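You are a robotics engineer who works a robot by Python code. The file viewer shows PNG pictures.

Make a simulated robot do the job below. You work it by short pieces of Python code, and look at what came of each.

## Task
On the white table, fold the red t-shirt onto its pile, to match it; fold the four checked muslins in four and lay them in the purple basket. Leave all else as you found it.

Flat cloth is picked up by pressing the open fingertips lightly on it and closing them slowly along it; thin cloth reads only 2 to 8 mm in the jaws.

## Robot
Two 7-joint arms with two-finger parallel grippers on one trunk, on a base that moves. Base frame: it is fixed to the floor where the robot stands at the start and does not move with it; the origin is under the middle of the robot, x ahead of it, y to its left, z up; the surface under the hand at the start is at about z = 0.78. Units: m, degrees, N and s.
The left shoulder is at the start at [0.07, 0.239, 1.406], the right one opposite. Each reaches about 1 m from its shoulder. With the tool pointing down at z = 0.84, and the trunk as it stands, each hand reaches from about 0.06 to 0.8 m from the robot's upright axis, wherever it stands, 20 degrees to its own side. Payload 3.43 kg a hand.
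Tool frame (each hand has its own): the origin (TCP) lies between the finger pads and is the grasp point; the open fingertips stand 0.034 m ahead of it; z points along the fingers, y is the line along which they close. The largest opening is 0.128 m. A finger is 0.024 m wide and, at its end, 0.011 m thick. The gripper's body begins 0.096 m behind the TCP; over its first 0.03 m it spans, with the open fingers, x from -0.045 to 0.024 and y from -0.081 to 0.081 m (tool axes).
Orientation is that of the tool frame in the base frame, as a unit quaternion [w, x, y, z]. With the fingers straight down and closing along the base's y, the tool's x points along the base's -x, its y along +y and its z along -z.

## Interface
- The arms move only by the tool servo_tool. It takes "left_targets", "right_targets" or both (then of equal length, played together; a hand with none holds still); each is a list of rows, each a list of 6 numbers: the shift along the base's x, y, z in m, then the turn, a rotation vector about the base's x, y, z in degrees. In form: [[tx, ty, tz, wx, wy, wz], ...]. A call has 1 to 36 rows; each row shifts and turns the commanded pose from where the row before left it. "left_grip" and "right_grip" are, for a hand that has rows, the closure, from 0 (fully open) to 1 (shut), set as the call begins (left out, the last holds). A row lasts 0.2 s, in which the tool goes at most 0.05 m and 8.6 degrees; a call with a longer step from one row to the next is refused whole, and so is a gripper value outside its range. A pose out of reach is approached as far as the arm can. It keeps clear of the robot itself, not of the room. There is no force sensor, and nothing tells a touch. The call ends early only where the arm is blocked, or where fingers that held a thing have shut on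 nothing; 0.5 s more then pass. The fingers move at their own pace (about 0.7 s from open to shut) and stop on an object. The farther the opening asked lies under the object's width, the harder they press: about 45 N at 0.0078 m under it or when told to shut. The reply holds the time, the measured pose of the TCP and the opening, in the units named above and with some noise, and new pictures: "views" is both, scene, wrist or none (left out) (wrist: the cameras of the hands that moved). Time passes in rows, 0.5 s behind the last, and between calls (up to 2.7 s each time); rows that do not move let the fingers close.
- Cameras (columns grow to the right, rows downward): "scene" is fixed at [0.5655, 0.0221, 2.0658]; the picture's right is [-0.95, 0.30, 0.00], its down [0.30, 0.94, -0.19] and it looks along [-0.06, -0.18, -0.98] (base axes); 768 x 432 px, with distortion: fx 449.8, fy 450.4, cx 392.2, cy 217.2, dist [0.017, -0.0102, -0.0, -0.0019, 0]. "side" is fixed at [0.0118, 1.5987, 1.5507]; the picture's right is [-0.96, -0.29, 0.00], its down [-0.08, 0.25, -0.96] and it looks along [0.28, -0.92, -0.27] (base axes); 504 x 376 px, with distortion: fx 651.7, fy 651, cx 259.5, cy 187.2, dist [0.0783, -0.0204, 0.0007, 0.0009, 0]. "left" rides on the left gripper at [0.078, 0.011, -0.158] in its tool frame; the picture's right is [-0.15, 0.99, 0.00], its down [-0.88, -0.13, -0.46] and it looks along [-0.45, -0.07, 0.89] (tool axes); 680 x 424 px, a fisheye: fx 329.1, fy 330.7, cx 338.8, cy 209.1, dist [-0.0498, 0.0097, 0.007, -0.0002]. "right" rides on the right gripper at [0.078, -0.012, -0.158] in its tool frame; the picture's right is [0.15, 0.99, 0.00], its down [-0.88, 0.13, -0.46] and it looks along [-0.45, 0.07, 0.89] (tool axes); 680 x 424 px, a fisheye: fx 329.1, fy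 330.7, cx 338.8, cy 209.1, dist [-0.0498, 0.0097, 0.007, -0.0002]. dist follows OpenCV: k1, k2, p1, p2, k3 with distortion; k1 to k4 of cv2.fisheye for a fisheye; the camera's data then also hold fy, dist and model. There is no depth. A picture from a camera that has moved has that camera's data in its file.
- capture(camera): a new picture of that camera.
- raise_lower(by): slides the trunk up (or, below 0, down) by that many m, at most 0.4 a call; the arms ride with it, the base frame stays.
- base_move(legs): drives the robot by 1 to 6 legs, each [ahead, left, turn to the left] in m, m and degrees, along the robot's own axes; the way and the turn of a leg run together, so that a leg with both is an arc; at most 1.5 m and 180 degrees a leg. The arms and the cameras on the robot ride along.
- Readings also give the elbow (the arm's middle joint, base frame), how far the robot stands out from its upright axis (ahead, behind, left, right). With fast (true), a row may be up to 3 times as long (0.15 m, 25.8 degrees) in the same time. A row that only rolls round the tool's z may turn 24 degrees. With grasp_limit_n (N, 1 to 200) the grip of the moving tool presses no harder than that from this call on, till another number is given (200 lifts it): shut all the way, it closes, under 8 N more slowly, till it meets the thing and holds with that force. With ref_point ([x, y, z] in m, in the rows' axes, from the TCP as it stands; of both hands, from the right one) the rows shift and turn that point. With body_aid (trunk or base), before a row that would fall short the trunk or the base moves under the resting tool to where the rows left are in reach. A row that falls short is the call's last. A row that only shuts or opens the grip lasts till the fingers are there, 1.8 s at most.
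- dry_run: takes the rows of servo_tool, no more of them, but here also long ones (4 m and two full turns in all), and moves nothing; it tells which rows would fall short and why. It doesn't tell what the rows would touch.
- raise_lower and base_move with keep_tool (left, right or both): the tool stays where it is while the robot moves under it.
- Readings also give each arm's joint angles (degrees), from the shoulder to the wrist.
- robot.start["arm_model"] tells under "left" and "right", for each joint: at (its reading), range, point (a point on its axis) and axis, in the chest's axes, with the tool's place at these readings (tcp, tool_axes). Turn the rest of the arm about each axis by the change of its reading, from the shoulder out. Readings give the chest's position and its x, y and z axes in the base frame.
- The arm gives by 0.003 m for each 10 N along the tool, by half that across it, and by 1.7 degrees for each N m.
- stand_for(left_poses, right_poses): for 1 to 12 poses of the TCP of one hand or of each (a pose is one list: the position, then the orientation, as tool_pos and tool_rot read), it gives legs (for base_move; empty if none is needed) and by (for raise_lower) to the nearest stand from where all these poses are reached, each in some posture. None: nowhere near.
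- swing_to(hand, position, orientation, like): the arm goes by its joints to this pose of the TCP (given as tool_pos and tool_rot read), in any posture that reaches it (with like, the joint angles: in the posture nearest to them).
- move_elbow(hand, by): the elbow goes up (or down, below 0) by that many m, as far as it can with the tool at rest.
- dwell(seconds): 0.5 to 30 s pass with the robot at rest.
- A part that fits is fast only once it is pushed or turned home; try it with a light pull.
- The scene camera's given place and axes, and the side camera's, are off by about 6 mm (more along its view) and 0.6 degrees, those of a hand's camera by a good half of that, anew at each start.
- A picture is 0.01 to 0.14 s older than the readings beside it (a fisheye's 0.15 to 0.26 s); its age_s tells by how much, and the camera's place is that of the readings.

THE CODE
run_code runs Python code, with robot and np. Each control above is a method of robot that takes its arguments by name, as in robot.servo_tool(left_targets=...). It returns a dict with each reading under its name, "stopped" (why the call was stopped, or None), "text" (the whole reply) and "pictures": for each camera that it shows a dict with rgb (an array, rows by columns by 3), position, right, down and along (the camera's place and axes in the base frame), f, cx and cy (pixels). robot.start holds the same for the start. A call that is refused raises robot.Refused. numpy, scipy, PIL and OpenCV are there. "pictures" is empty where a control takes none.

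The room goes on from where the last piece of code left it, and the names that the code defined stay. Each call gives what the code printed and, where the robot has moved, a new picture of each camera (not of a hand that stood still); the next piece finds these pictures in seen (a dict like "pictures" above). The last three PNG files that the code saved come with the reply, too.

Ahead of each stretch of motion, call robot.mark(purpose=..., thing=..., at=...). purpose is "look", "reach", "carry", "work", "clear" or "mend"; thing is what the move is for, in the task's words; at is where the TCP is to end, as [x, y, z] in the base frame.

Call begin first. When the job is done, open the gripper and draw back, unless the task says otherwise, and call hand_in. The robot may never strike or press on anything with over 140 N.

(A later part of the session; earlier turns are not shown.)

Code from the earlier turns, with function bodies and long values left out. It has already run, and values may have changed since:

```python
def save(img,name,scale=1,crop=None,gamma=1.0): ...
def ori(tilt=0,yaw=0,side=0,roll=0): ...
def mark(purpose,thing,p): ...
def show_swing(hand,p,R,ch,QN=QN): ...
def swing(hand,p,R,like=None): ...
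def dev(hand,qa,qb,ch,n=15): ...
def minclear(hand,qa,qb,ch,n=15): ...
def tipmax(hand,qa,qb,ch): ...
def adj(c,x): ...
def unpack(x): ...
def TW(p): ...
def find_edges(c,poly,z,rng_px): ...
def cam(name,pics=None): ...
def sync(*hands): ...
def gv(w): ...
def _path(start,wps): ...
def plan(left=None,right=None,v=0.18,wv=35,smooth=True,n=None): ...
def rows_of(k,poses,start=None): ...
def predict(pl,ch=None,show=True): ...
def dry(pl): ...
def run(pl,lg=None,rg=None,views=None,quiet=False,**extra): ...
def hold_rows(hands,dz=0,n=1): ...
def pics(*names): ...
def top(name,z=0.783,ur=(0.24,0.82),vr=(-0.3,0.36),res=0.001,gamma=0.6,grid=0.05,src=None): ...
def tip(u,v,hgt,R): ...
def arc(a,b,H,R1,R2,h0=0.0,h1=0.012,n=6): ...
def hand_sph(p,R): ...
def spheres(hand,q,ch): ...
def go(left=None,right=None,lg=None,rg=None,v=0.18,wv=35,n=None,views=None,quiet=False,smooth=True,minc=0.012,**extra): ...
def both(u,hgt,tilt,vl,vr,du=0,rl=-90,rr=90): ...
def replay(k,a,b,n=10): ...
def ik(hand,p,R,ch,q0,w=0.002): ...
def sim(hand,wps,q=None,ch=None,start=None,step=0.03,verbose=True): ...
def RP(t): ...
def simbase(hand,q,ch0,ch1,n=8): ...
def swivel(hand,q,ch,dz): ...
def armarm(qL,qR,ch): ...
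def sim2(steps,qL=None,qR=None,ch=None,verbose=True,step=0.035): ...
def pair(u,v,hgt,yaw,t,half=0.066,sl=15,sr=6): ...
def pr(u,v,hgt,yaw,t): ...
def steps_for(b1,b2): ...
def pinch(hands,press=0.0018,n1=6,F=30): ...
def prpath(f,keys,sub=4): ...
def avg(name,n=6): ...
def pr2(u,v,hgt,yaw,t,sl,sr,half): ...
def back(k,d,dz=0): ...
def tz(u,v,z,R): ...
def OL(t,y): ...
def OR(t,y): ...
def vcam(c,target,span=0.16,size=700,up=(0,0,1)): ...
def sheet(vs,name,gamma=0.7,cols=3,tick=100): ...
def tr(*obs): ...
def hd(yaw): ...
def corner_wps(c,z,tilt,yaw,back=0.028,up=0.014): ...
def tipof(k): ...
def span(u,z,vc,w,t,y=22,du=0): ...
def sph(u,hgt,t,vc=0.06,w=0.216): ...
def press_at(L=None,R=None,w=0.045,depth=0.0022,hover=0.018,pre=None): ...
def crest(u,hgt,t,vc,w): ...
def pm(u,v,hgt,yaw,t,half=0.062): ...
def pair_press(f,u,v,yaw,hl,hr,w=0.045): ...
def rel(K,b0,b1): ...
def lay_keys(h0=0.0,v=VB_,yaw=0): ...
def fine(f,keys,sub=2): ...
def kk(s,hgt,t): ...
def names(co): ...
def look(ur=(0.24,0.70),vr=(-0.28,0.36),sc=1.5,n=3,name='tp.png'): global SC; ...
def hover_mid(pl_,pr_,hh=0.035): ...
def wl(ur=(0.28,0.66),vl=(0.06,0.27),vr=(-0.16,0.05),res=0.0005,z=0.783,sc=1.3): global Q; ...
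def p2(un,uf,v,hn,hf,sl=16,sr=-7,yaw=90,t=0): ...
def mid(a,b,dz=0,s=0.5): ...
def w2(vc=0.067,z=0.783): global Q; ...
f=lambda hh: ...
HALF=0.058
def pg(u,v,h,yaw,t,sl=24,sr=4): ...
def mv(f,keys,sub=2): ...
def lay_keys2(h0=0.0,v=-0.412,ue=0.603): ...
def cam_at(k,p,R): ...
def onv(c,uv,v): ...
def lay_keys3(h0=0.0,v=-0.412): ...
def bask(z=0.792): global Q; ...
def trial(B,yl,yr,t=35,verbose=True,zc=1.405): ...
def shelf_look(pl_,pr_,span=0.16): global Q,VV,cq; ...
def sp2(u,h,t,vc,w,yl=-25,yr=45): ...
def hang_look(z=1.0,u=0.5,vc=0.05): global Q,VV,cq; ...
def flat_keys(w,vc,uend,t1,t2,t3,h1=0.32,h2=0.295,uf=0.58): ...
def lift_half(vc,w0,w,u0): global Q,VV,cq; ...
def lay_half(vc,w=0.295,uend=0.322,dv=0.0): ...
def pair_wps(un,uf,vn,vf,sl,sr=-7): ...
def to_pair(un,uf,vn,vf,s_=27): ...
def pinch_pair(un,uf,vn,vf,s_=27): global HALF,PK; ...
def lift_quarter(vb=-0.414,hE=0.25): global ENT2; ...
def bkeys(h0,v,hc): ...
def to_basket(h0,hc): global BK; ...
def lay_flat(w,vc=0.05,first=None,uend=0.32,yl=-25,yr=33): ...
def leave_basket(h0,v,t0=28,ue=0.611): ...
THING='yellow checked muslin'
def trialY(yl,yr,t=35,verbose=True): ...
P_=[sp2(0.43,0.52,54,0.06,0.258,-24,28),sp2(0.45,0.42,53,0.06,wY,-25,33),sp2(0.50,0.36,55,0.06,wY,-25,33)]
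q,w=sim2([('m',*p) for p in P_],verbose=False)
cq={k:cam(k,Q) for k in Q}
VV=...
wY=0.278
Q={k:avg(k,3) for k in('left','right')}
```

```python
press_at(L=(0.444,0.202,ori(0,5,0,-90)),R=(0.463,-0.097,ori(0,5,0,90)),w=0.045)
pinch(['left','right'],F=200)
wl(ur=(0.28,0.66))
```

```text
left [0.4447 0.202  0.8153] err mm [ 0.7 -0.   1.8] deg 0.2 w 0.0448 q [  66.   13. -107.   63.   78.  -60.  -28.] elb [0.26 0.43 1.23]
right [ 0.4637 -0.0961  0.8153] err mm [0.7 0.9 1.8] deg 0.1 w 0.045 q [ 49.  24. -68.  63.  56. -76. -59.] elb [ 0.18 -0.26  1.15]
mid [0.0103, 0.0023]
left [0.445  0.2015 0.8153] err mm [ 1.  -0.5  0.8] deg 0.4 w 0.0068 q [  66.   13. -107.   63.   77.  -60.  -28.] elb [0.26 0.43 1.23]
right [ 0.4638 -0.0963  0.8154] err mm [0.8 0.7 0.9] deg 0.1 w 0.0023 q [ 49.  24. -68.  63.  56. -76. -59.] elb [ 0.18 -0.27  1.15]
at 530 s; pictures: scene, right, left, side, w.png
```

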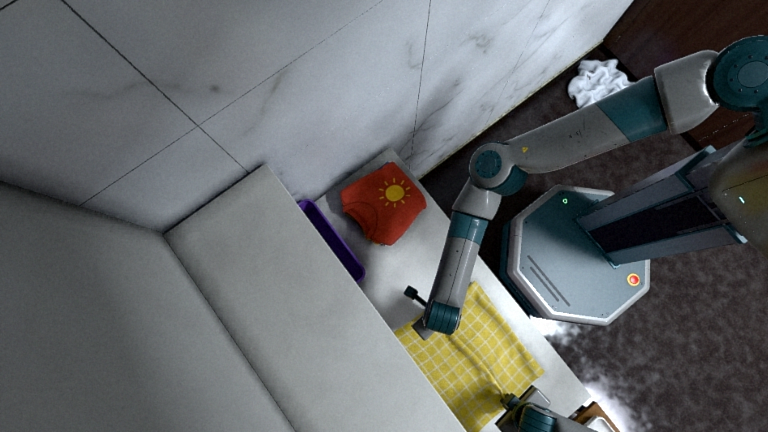

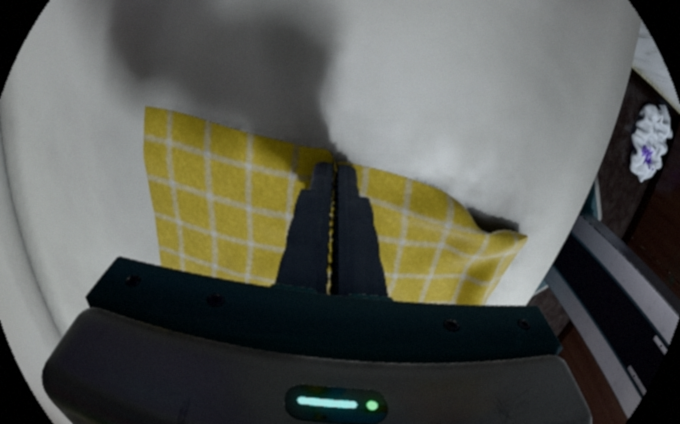

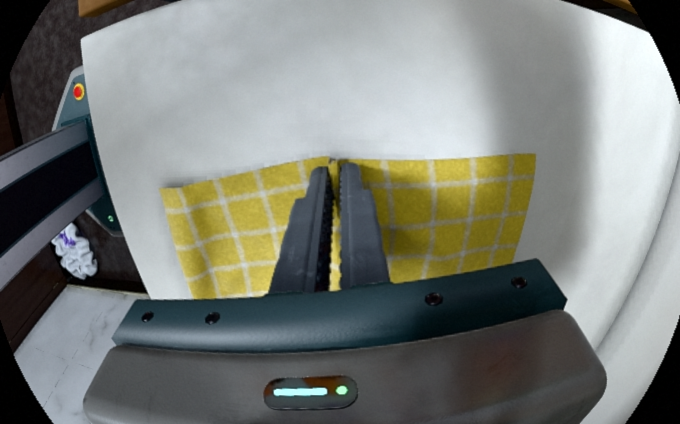

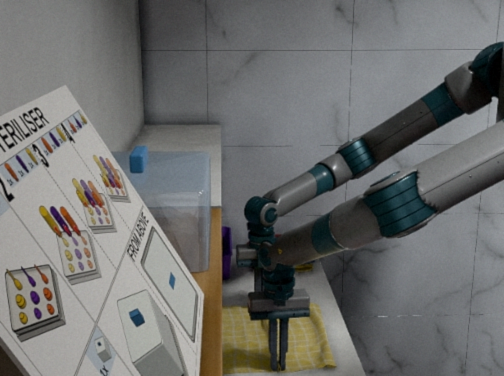

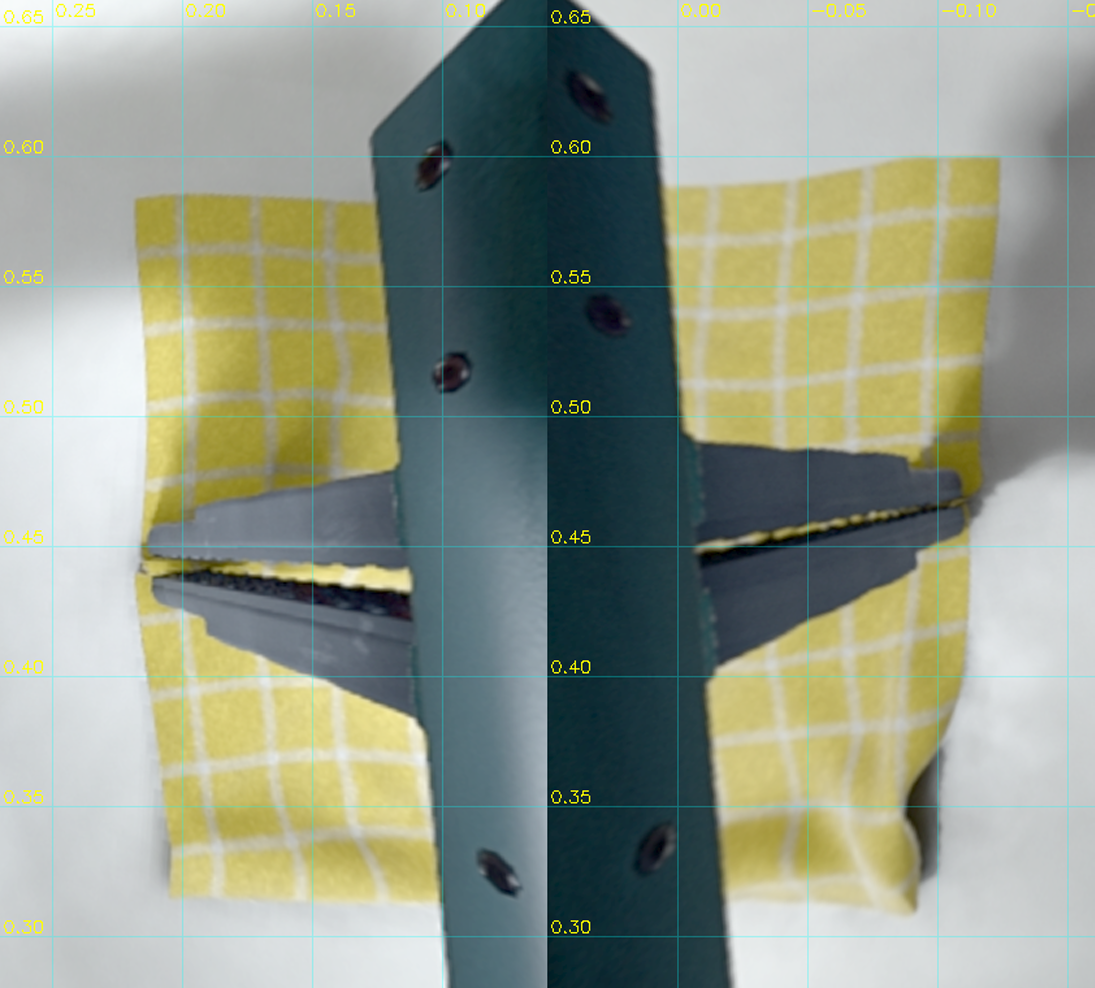

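```python
lift_half(0.056,0.299,0.304,0.453)
```

```text
{'-err': 0.05}
left [0.4931 0.2082 1.0057] err mm [ 0.6  0.2 -0.9] deg 0.2 w 0.0068 q [  82.   24. -109.   98.   45.  -66.    1.] elb [0.27 0.51 1.34]
right [ 0.4929 -0.0952  1.0065] err mm [ 0.4  0.8 -0.1] deg 0.2 w 0.0023 q [ 52.  38. -65. 103.  35. -78. -32.] elb [ 0.16 -0.36  1.2 ]
at 533 s; pictures: scene, right, left, side, v.png
```

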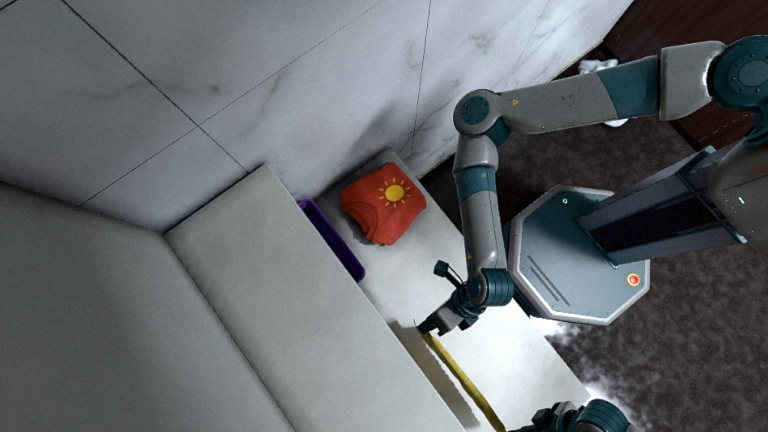

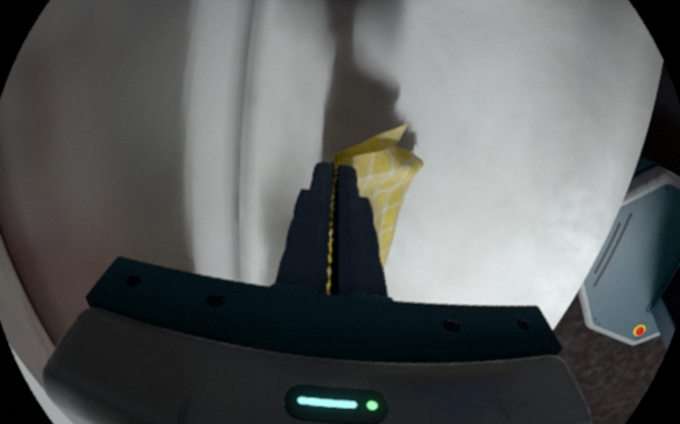

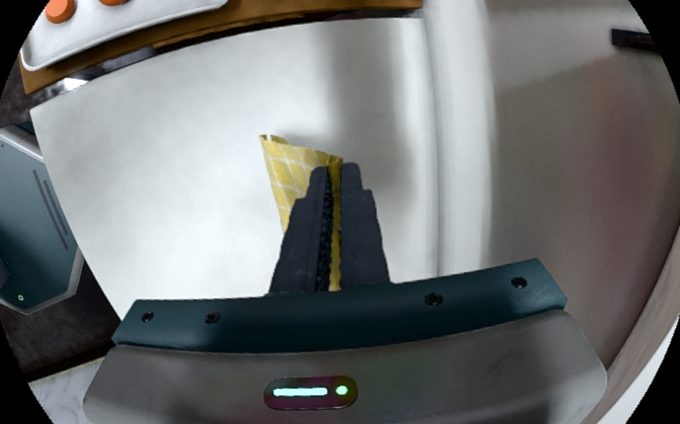

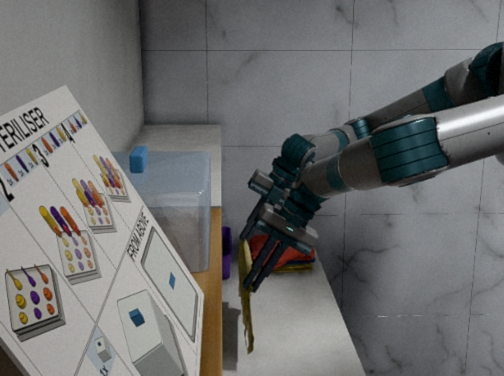

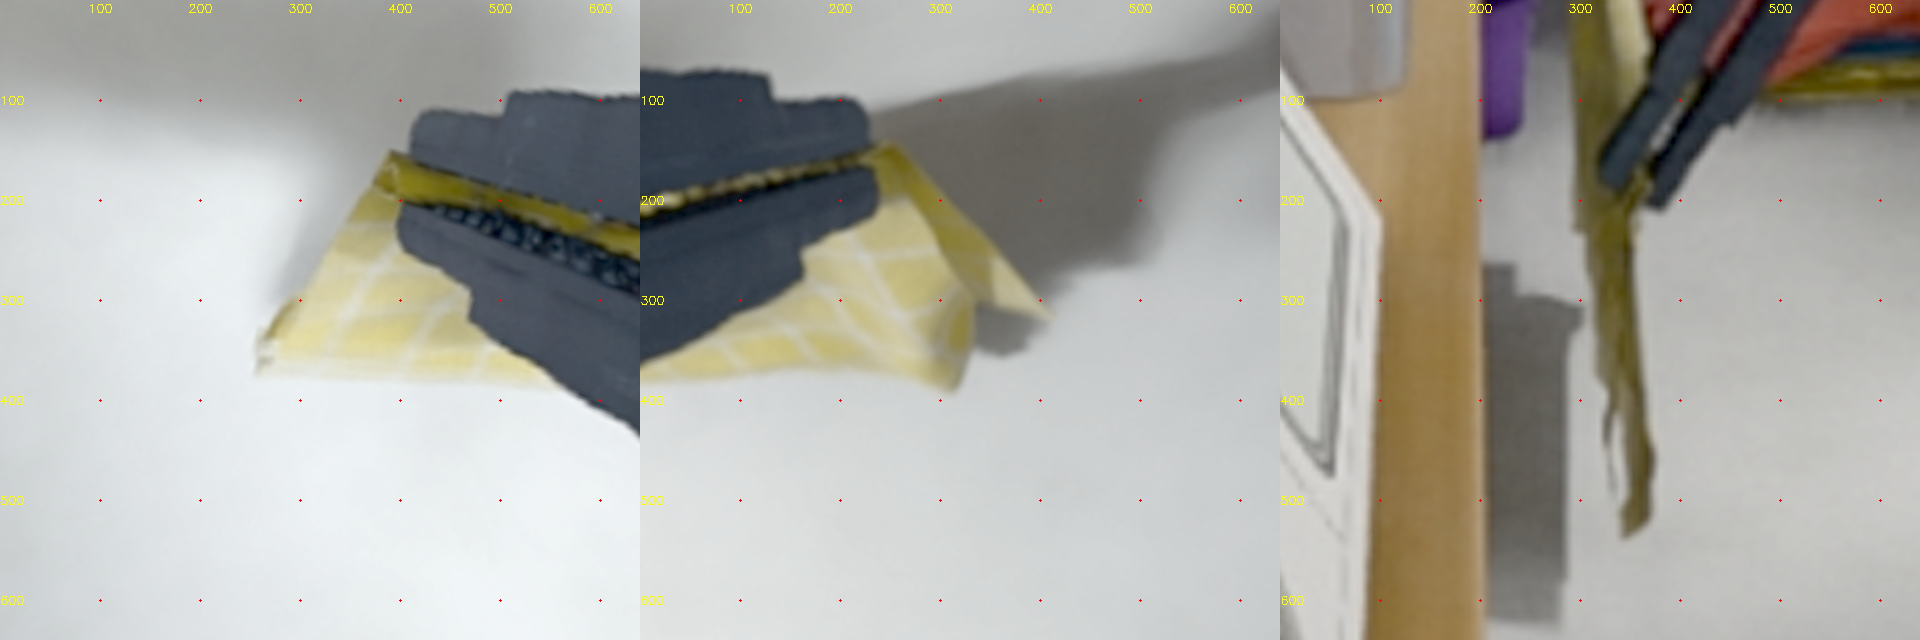

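```python
lay_half(0.058,0.306)
look(ur=(0.26,0.58),vr=(-0.16,0.28),sc=3,n=6)
wl(ur=(0.28,0.56),vl=(0.06,0.27),vr=(-0.16,0.05),sc=1.8)
```

```text
{'-err': 0.05}
left [0.2976 0.2113 0.817 ] err mm [-0.3  0.3 -0.5] deg 0.3 w 0.0021 q [  54.   23. -121.  107.   -4.  -83.   29.] elb [0.19 0.5  1.15]
right [ 0.2984 -0.0943  0.8168] err mm [ 0.5  0.7 -0.7] deg 0.3 w 0.0023 q [ 18.  42. -71. 111. -15. -64.  -8.] elb [-0.02 -0.38  1.09]
at 537 s; pictures: scene, right, left, side, tp.png, w.png
```

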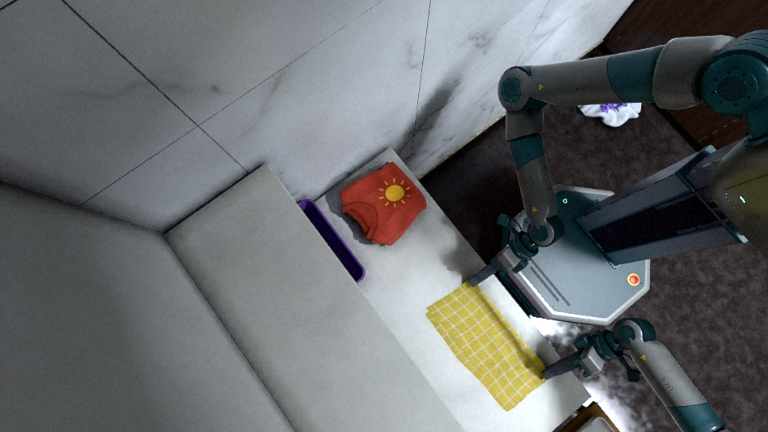

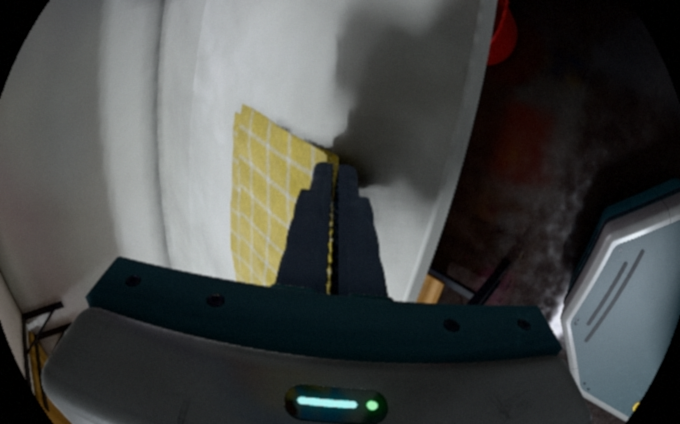

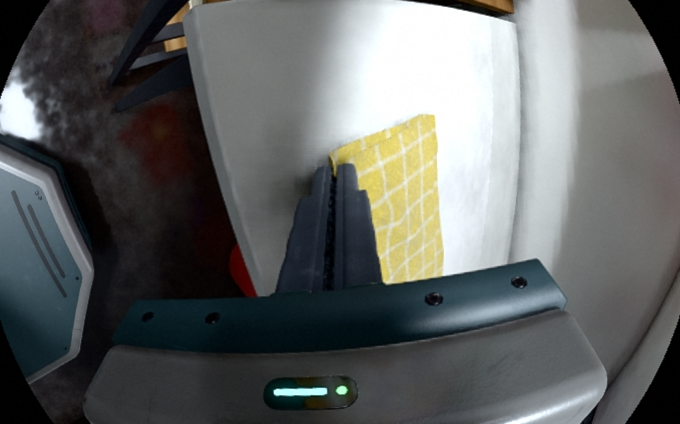

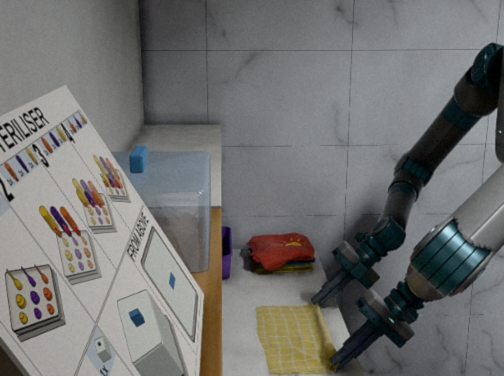

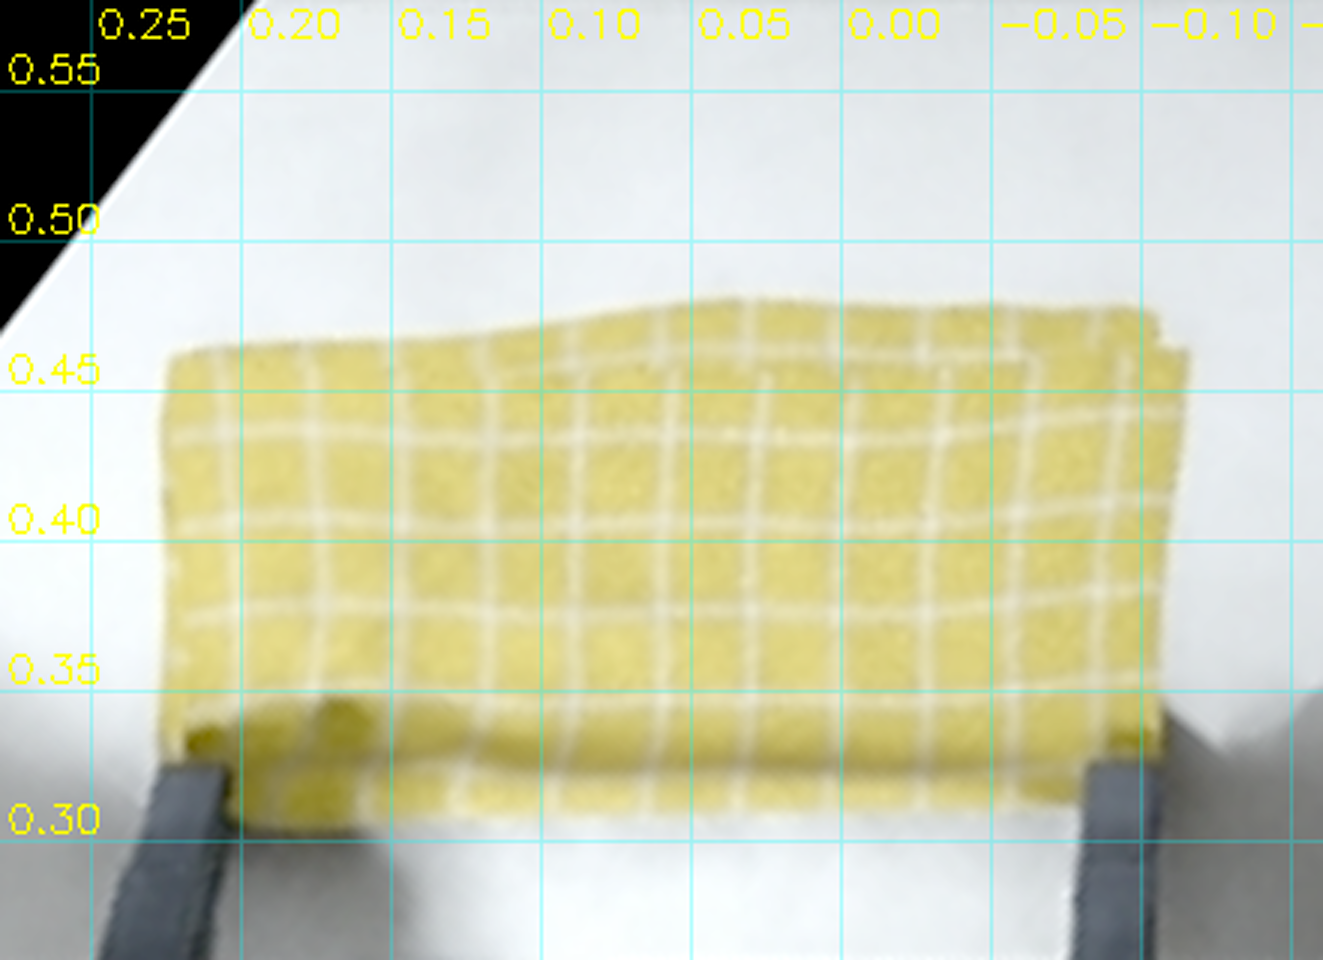

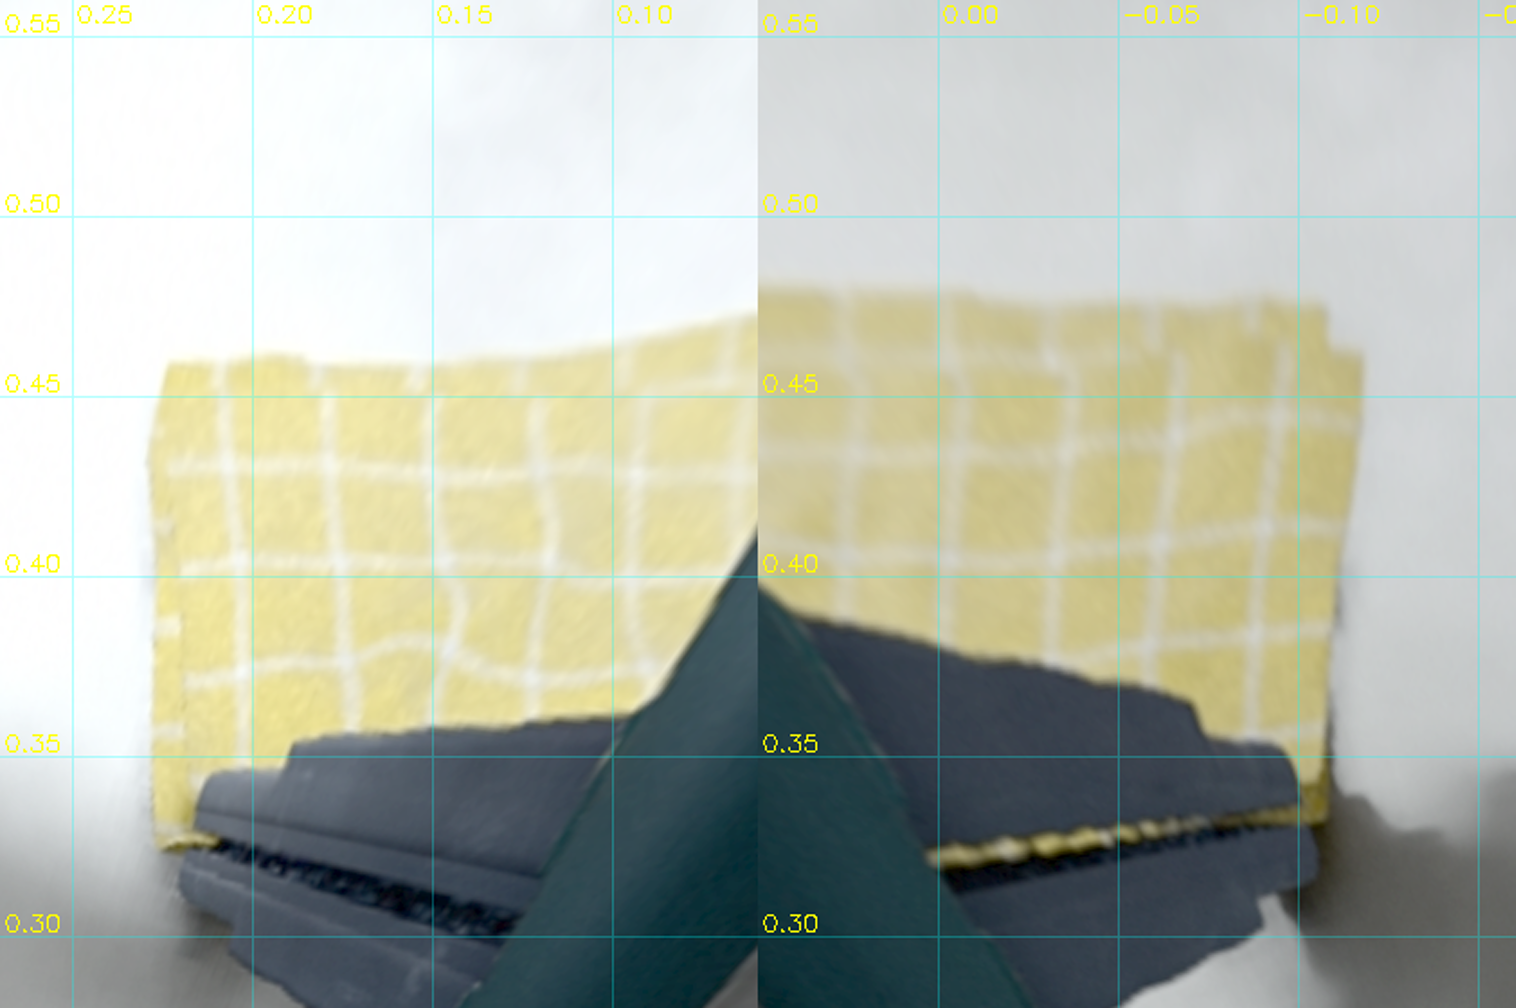

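```python
WL,WR=pair_wps(0.332,0.456,0.064,0.062,27)
q,w=sim2([('m',x,y) for x,y in zip(WL,WR)],verbose=False); print({a_:b for a_,b in w.items() if b<0.06})
if min(w.values())>0.015:
    to_pair(0.332,0.456,0.064,0.062)
    w2(0.06)
    look(ur=(0.26,0.58),vr=(-0.16,0.28),sc=3,n=4)
else:
    for dz in(0.04,0.07):
        q,w=sim2([('e','right',dz)]+[('m',x,y) for x,y in zip(WL,WR)],verbose=False); print(dz,{a_:b for a_,b in w.items() if b<0.06})
```

```text
{'arms': 0.031, '-err': 0.05}
{'arms': 0.031, '-err': 0.05}
left [0.3163 0.0653 0.84  ] err mm [-0.3  1.3 -0.8] deg 0.3 w 0.045 q [ 36.   9. -81.  95.  10. -88.  80.] elb [0.13 0.39 1.06]
right [0.4606 0.063  0.8449] err mm [ 0.5  1.  -1.3] deg 0.2 w 0.0452 q [ 43.  -3. -34.  51.  24. -96.  27.] elb [ 0.18 -0.08  1.11]
at 543 s; pictures: scene, right, left, side, w.png, tp.png
```

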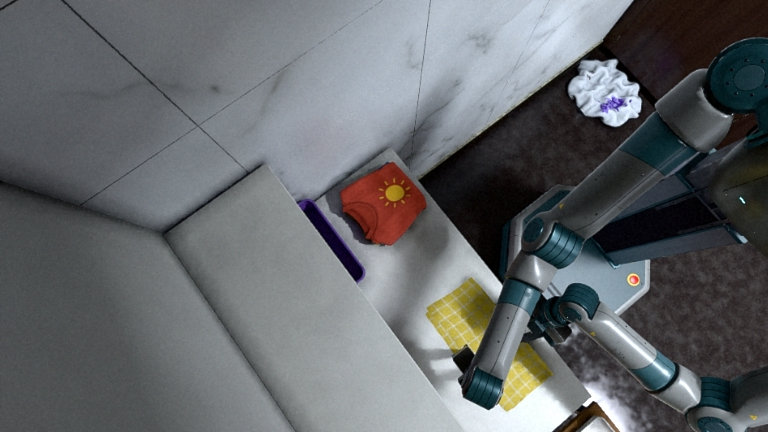

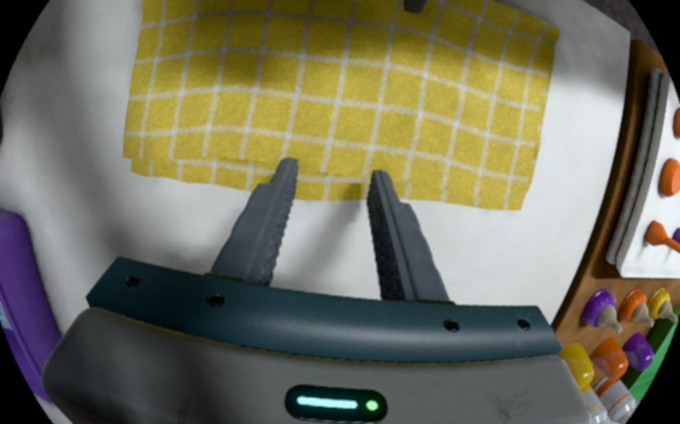

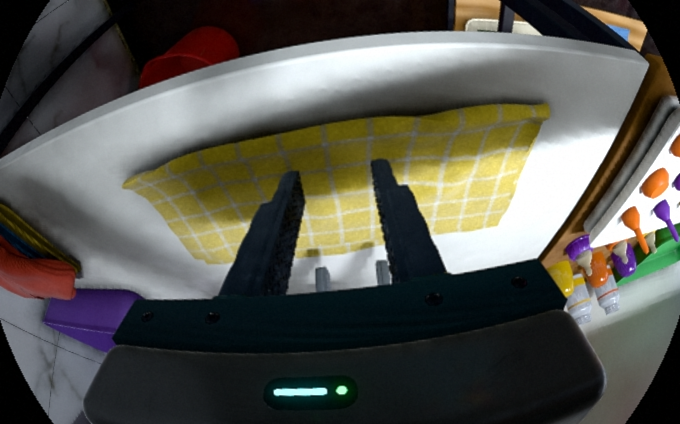

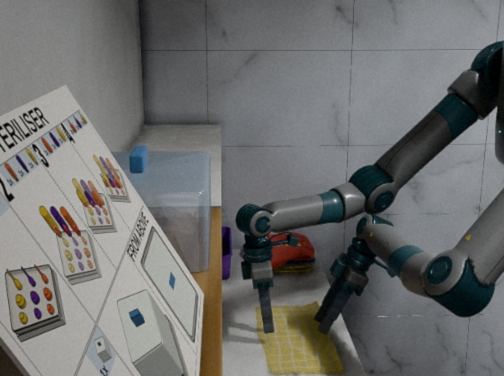

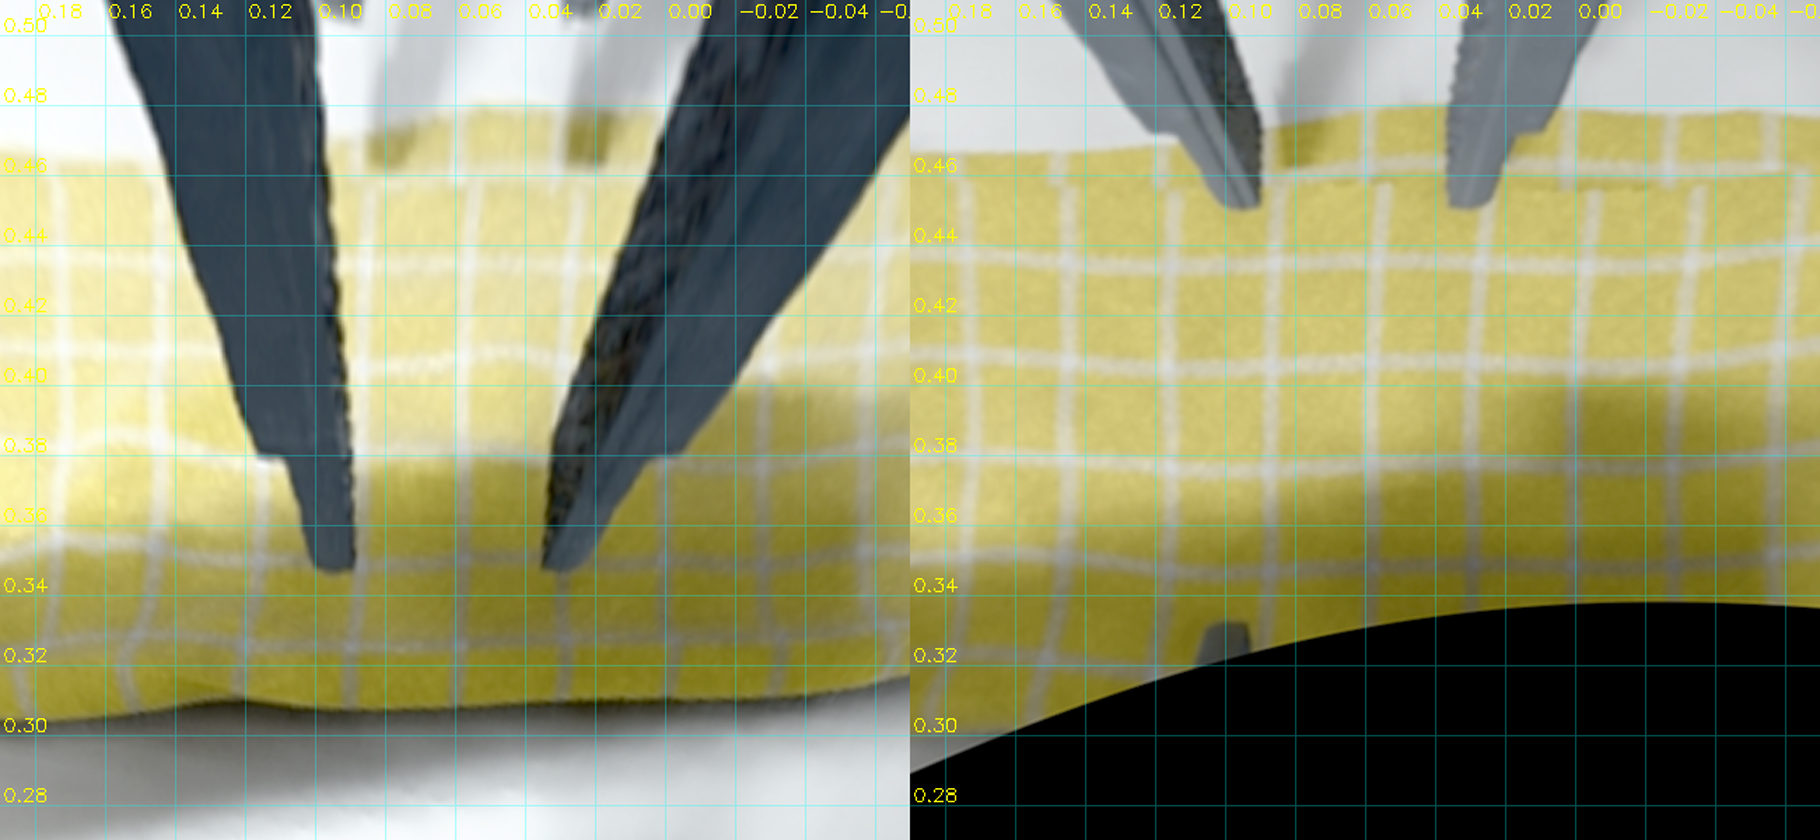

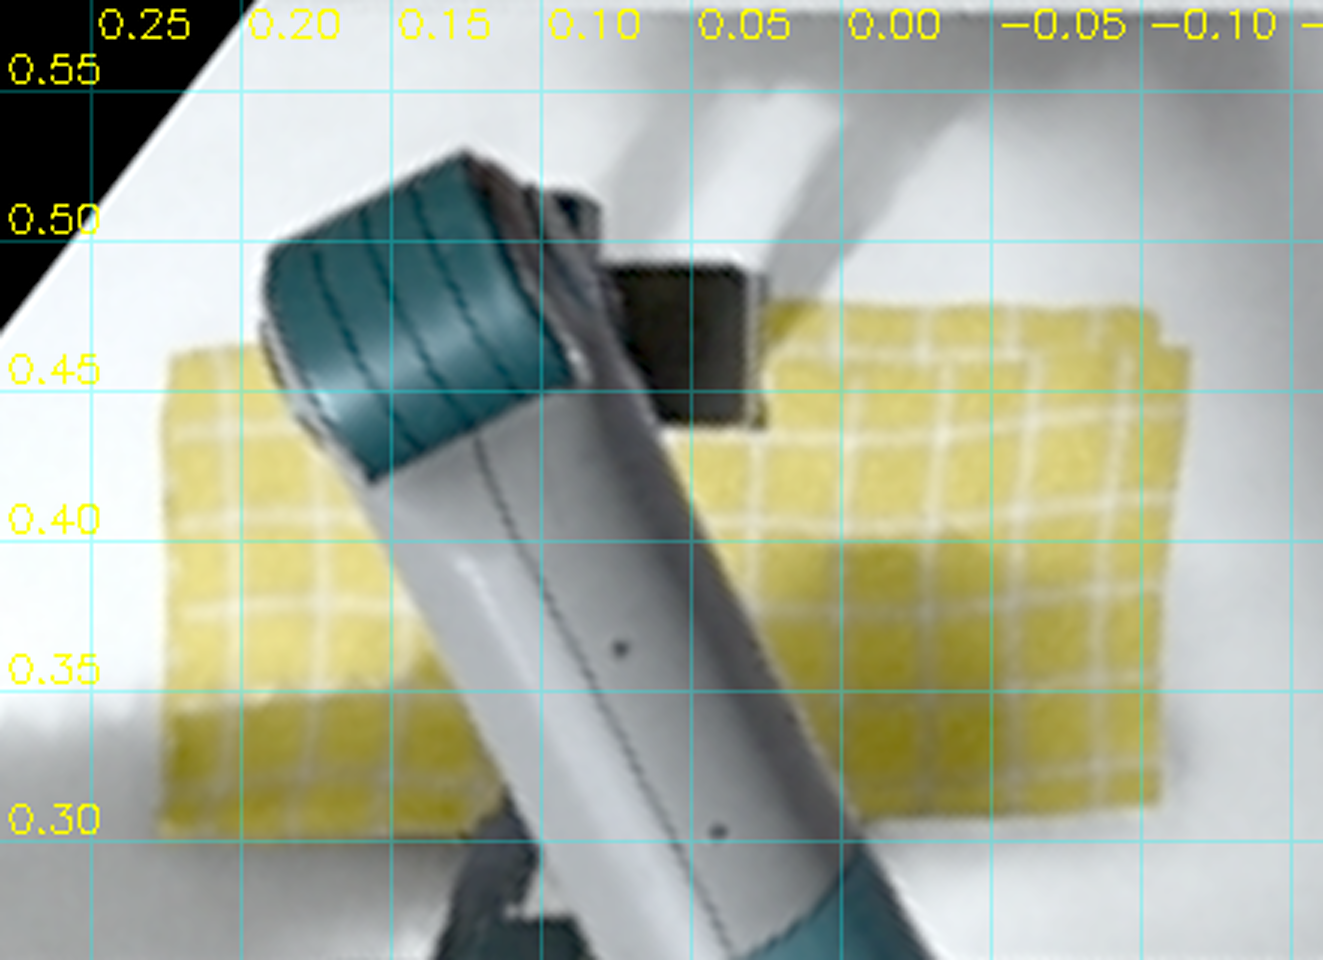

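```python
pinch_pair(0.327,0.455,0.062,0.060)
print(HALF,PK)
w2(0.06)
look(ur=(0.26,0.58),vr=(-0.16,0.28),sc=3,n=4)
```

```text
{'arms': 0.033, '-err': 0.05}
left [0.3119 0.0623 0.8171] err mm [0.3 0.3 1.3] deg 0.3 w 0.045 q [ 35.   8. -81.  92.   9. -85.  81.] elb [0.12 0.39 1.06]
right [0.4602 0.0606 0.8164] err mm [1.  0.6 2. ] deg 0.1 w 0.0452 q [ 43.  -4. -34.  45.  23. -91.  26.] elb [ 0.18 -0.08  1.11]
mid [0.0099, 0.0086]
left [0.3124 0.0623 0.8173] err mm [0.8 0.3 0.5] deg 0.1 w 0.0023 q [ 35.   8. -81.  92.   9. -85.  80.] elb [0.12 0.39 1.06]
right [0.4605 0.061  0.8164] err mm [1.4 1.  0.8] deg 0.3 w 0.0086 q [ 43.  -4. -34.  46.  23. -91.  26.] elb [ 0.18 -0.07  1.11]
0.06400781202322105 (0.391, 0.061, 0.002, np.float64(89.10482628978893), 0, 27, -7)
at 549 s; pictures: scene, right, left, side, w.png, tp.png
```

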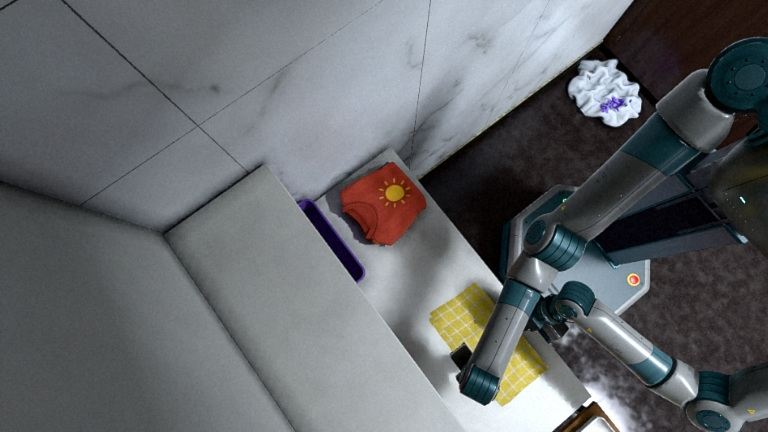

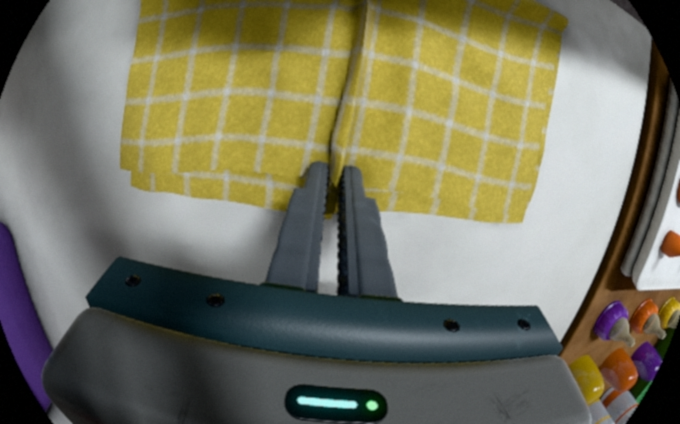

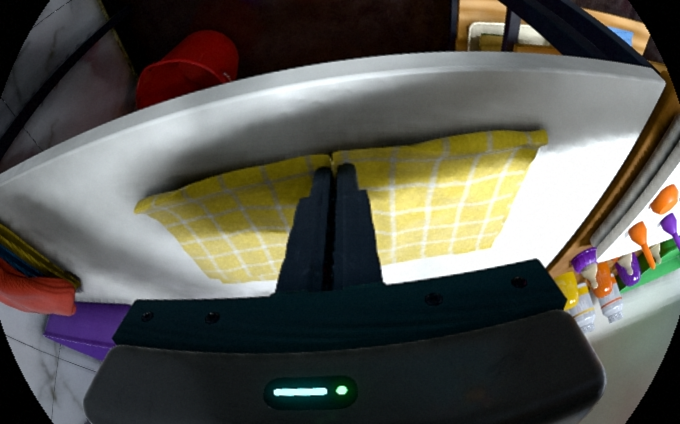

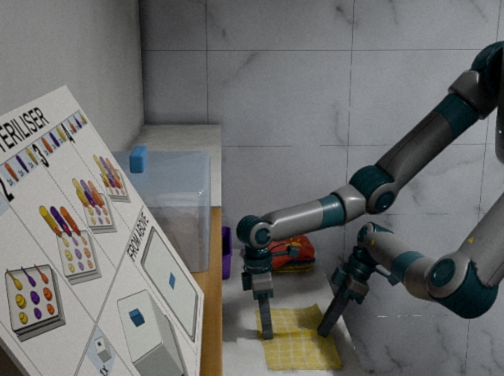

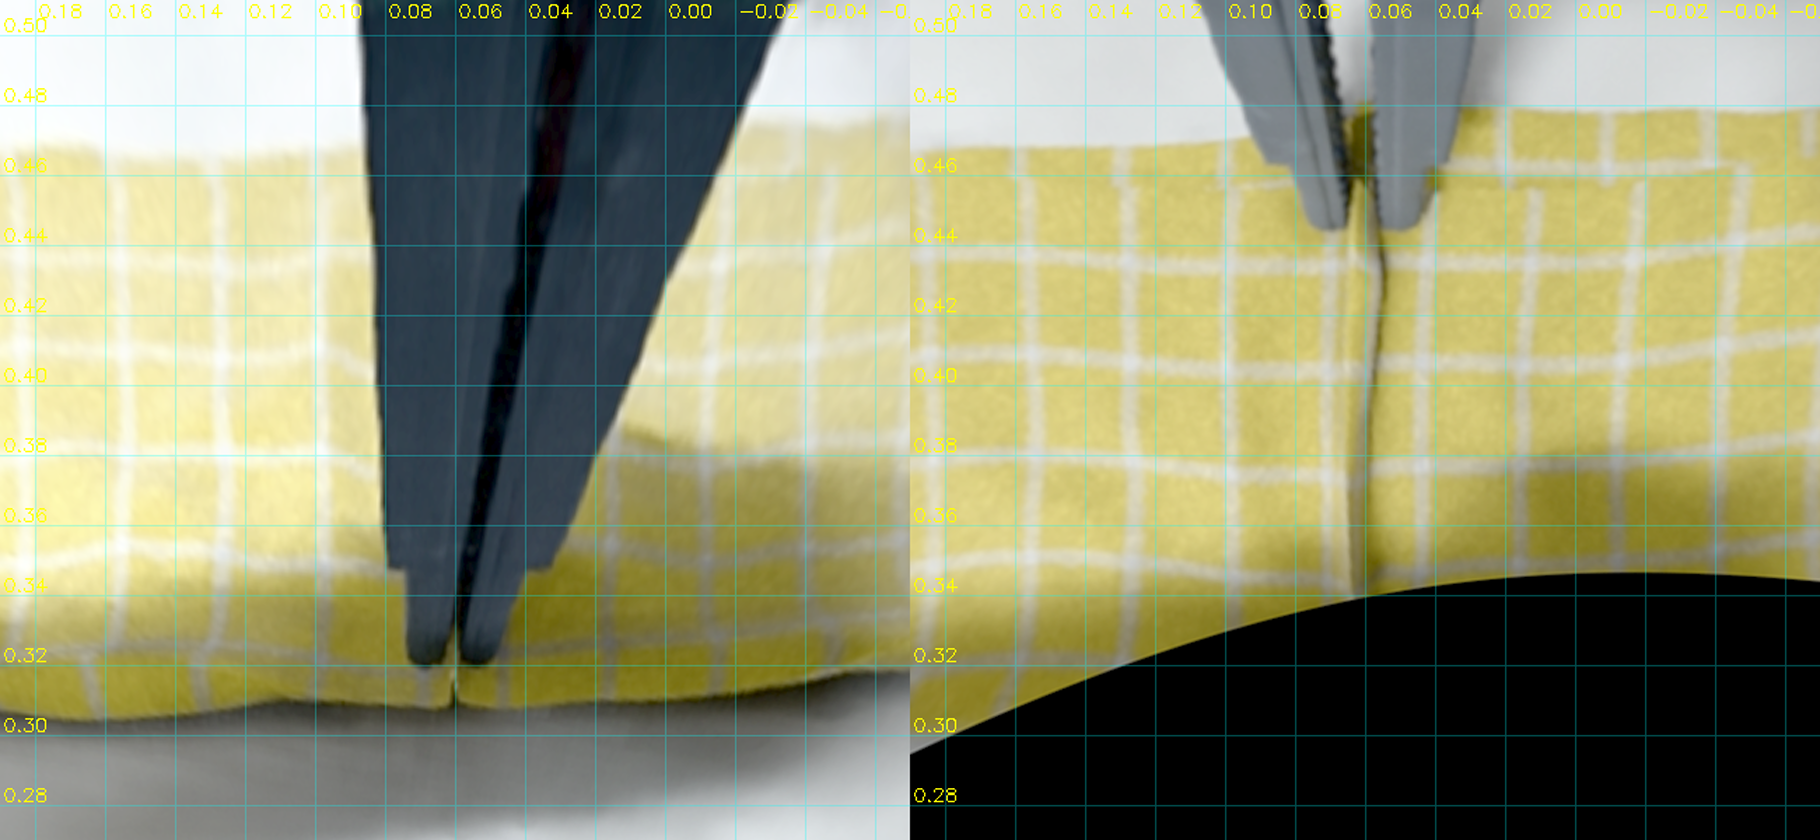

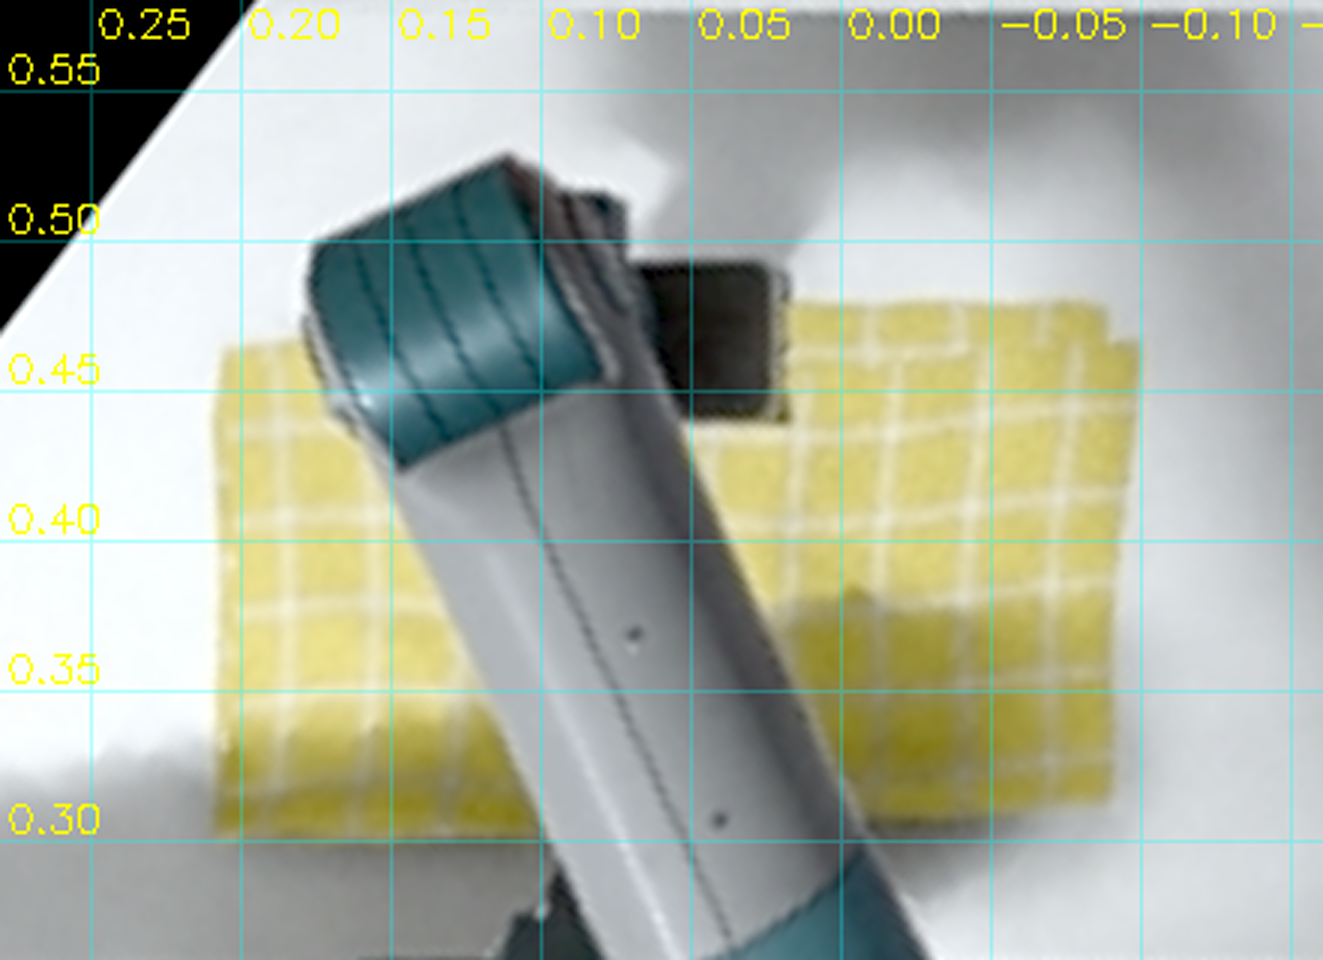

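```python
lift_quarter(vb=-0.408,hE=0.25)
Q={k:avg(k,4) for k in('left','right','side','scene')}; cq={k:cam(k,Q) for k in Q}
c0=(tipof('left')+tipof('right'))/2; c1=c0-[0,0,0.08]
VV=[vcam(cq['left'],c1,0.3,480),vcam(cq['right'],c1,0.3,480),vcam(cq['side'],c1,0.3,480),vcam(cq['scene'],c1,0.3,480,up=(1,0,0))]
sheet(VV,'v.png',cols=4,gamma=0.6)
```

```text
{'rshelf': 0.045, 'arms': 0.029, 'body': 0.029, '-err': 0.05}
left [ 0.4363 -0.0046  1.0492] err mm [ 0.4  0.7 -1.1] deg 0.1 w 0.0023 q [  72.    3. -106.  100.   10.  -87.   29.] elb [0.28 0.35 1.26]
right [ 0.4821 -0.1359  1.0509] err mm [ 0.5  1.1 -1.1] deg 0.2 w 0.0025 q [ 14.   7.   4. 114.  21. -75.  74.] elb [ 0.01 -0.17  1.  ]
at 554 s; pictures: scene, right, left, side, v.png
```

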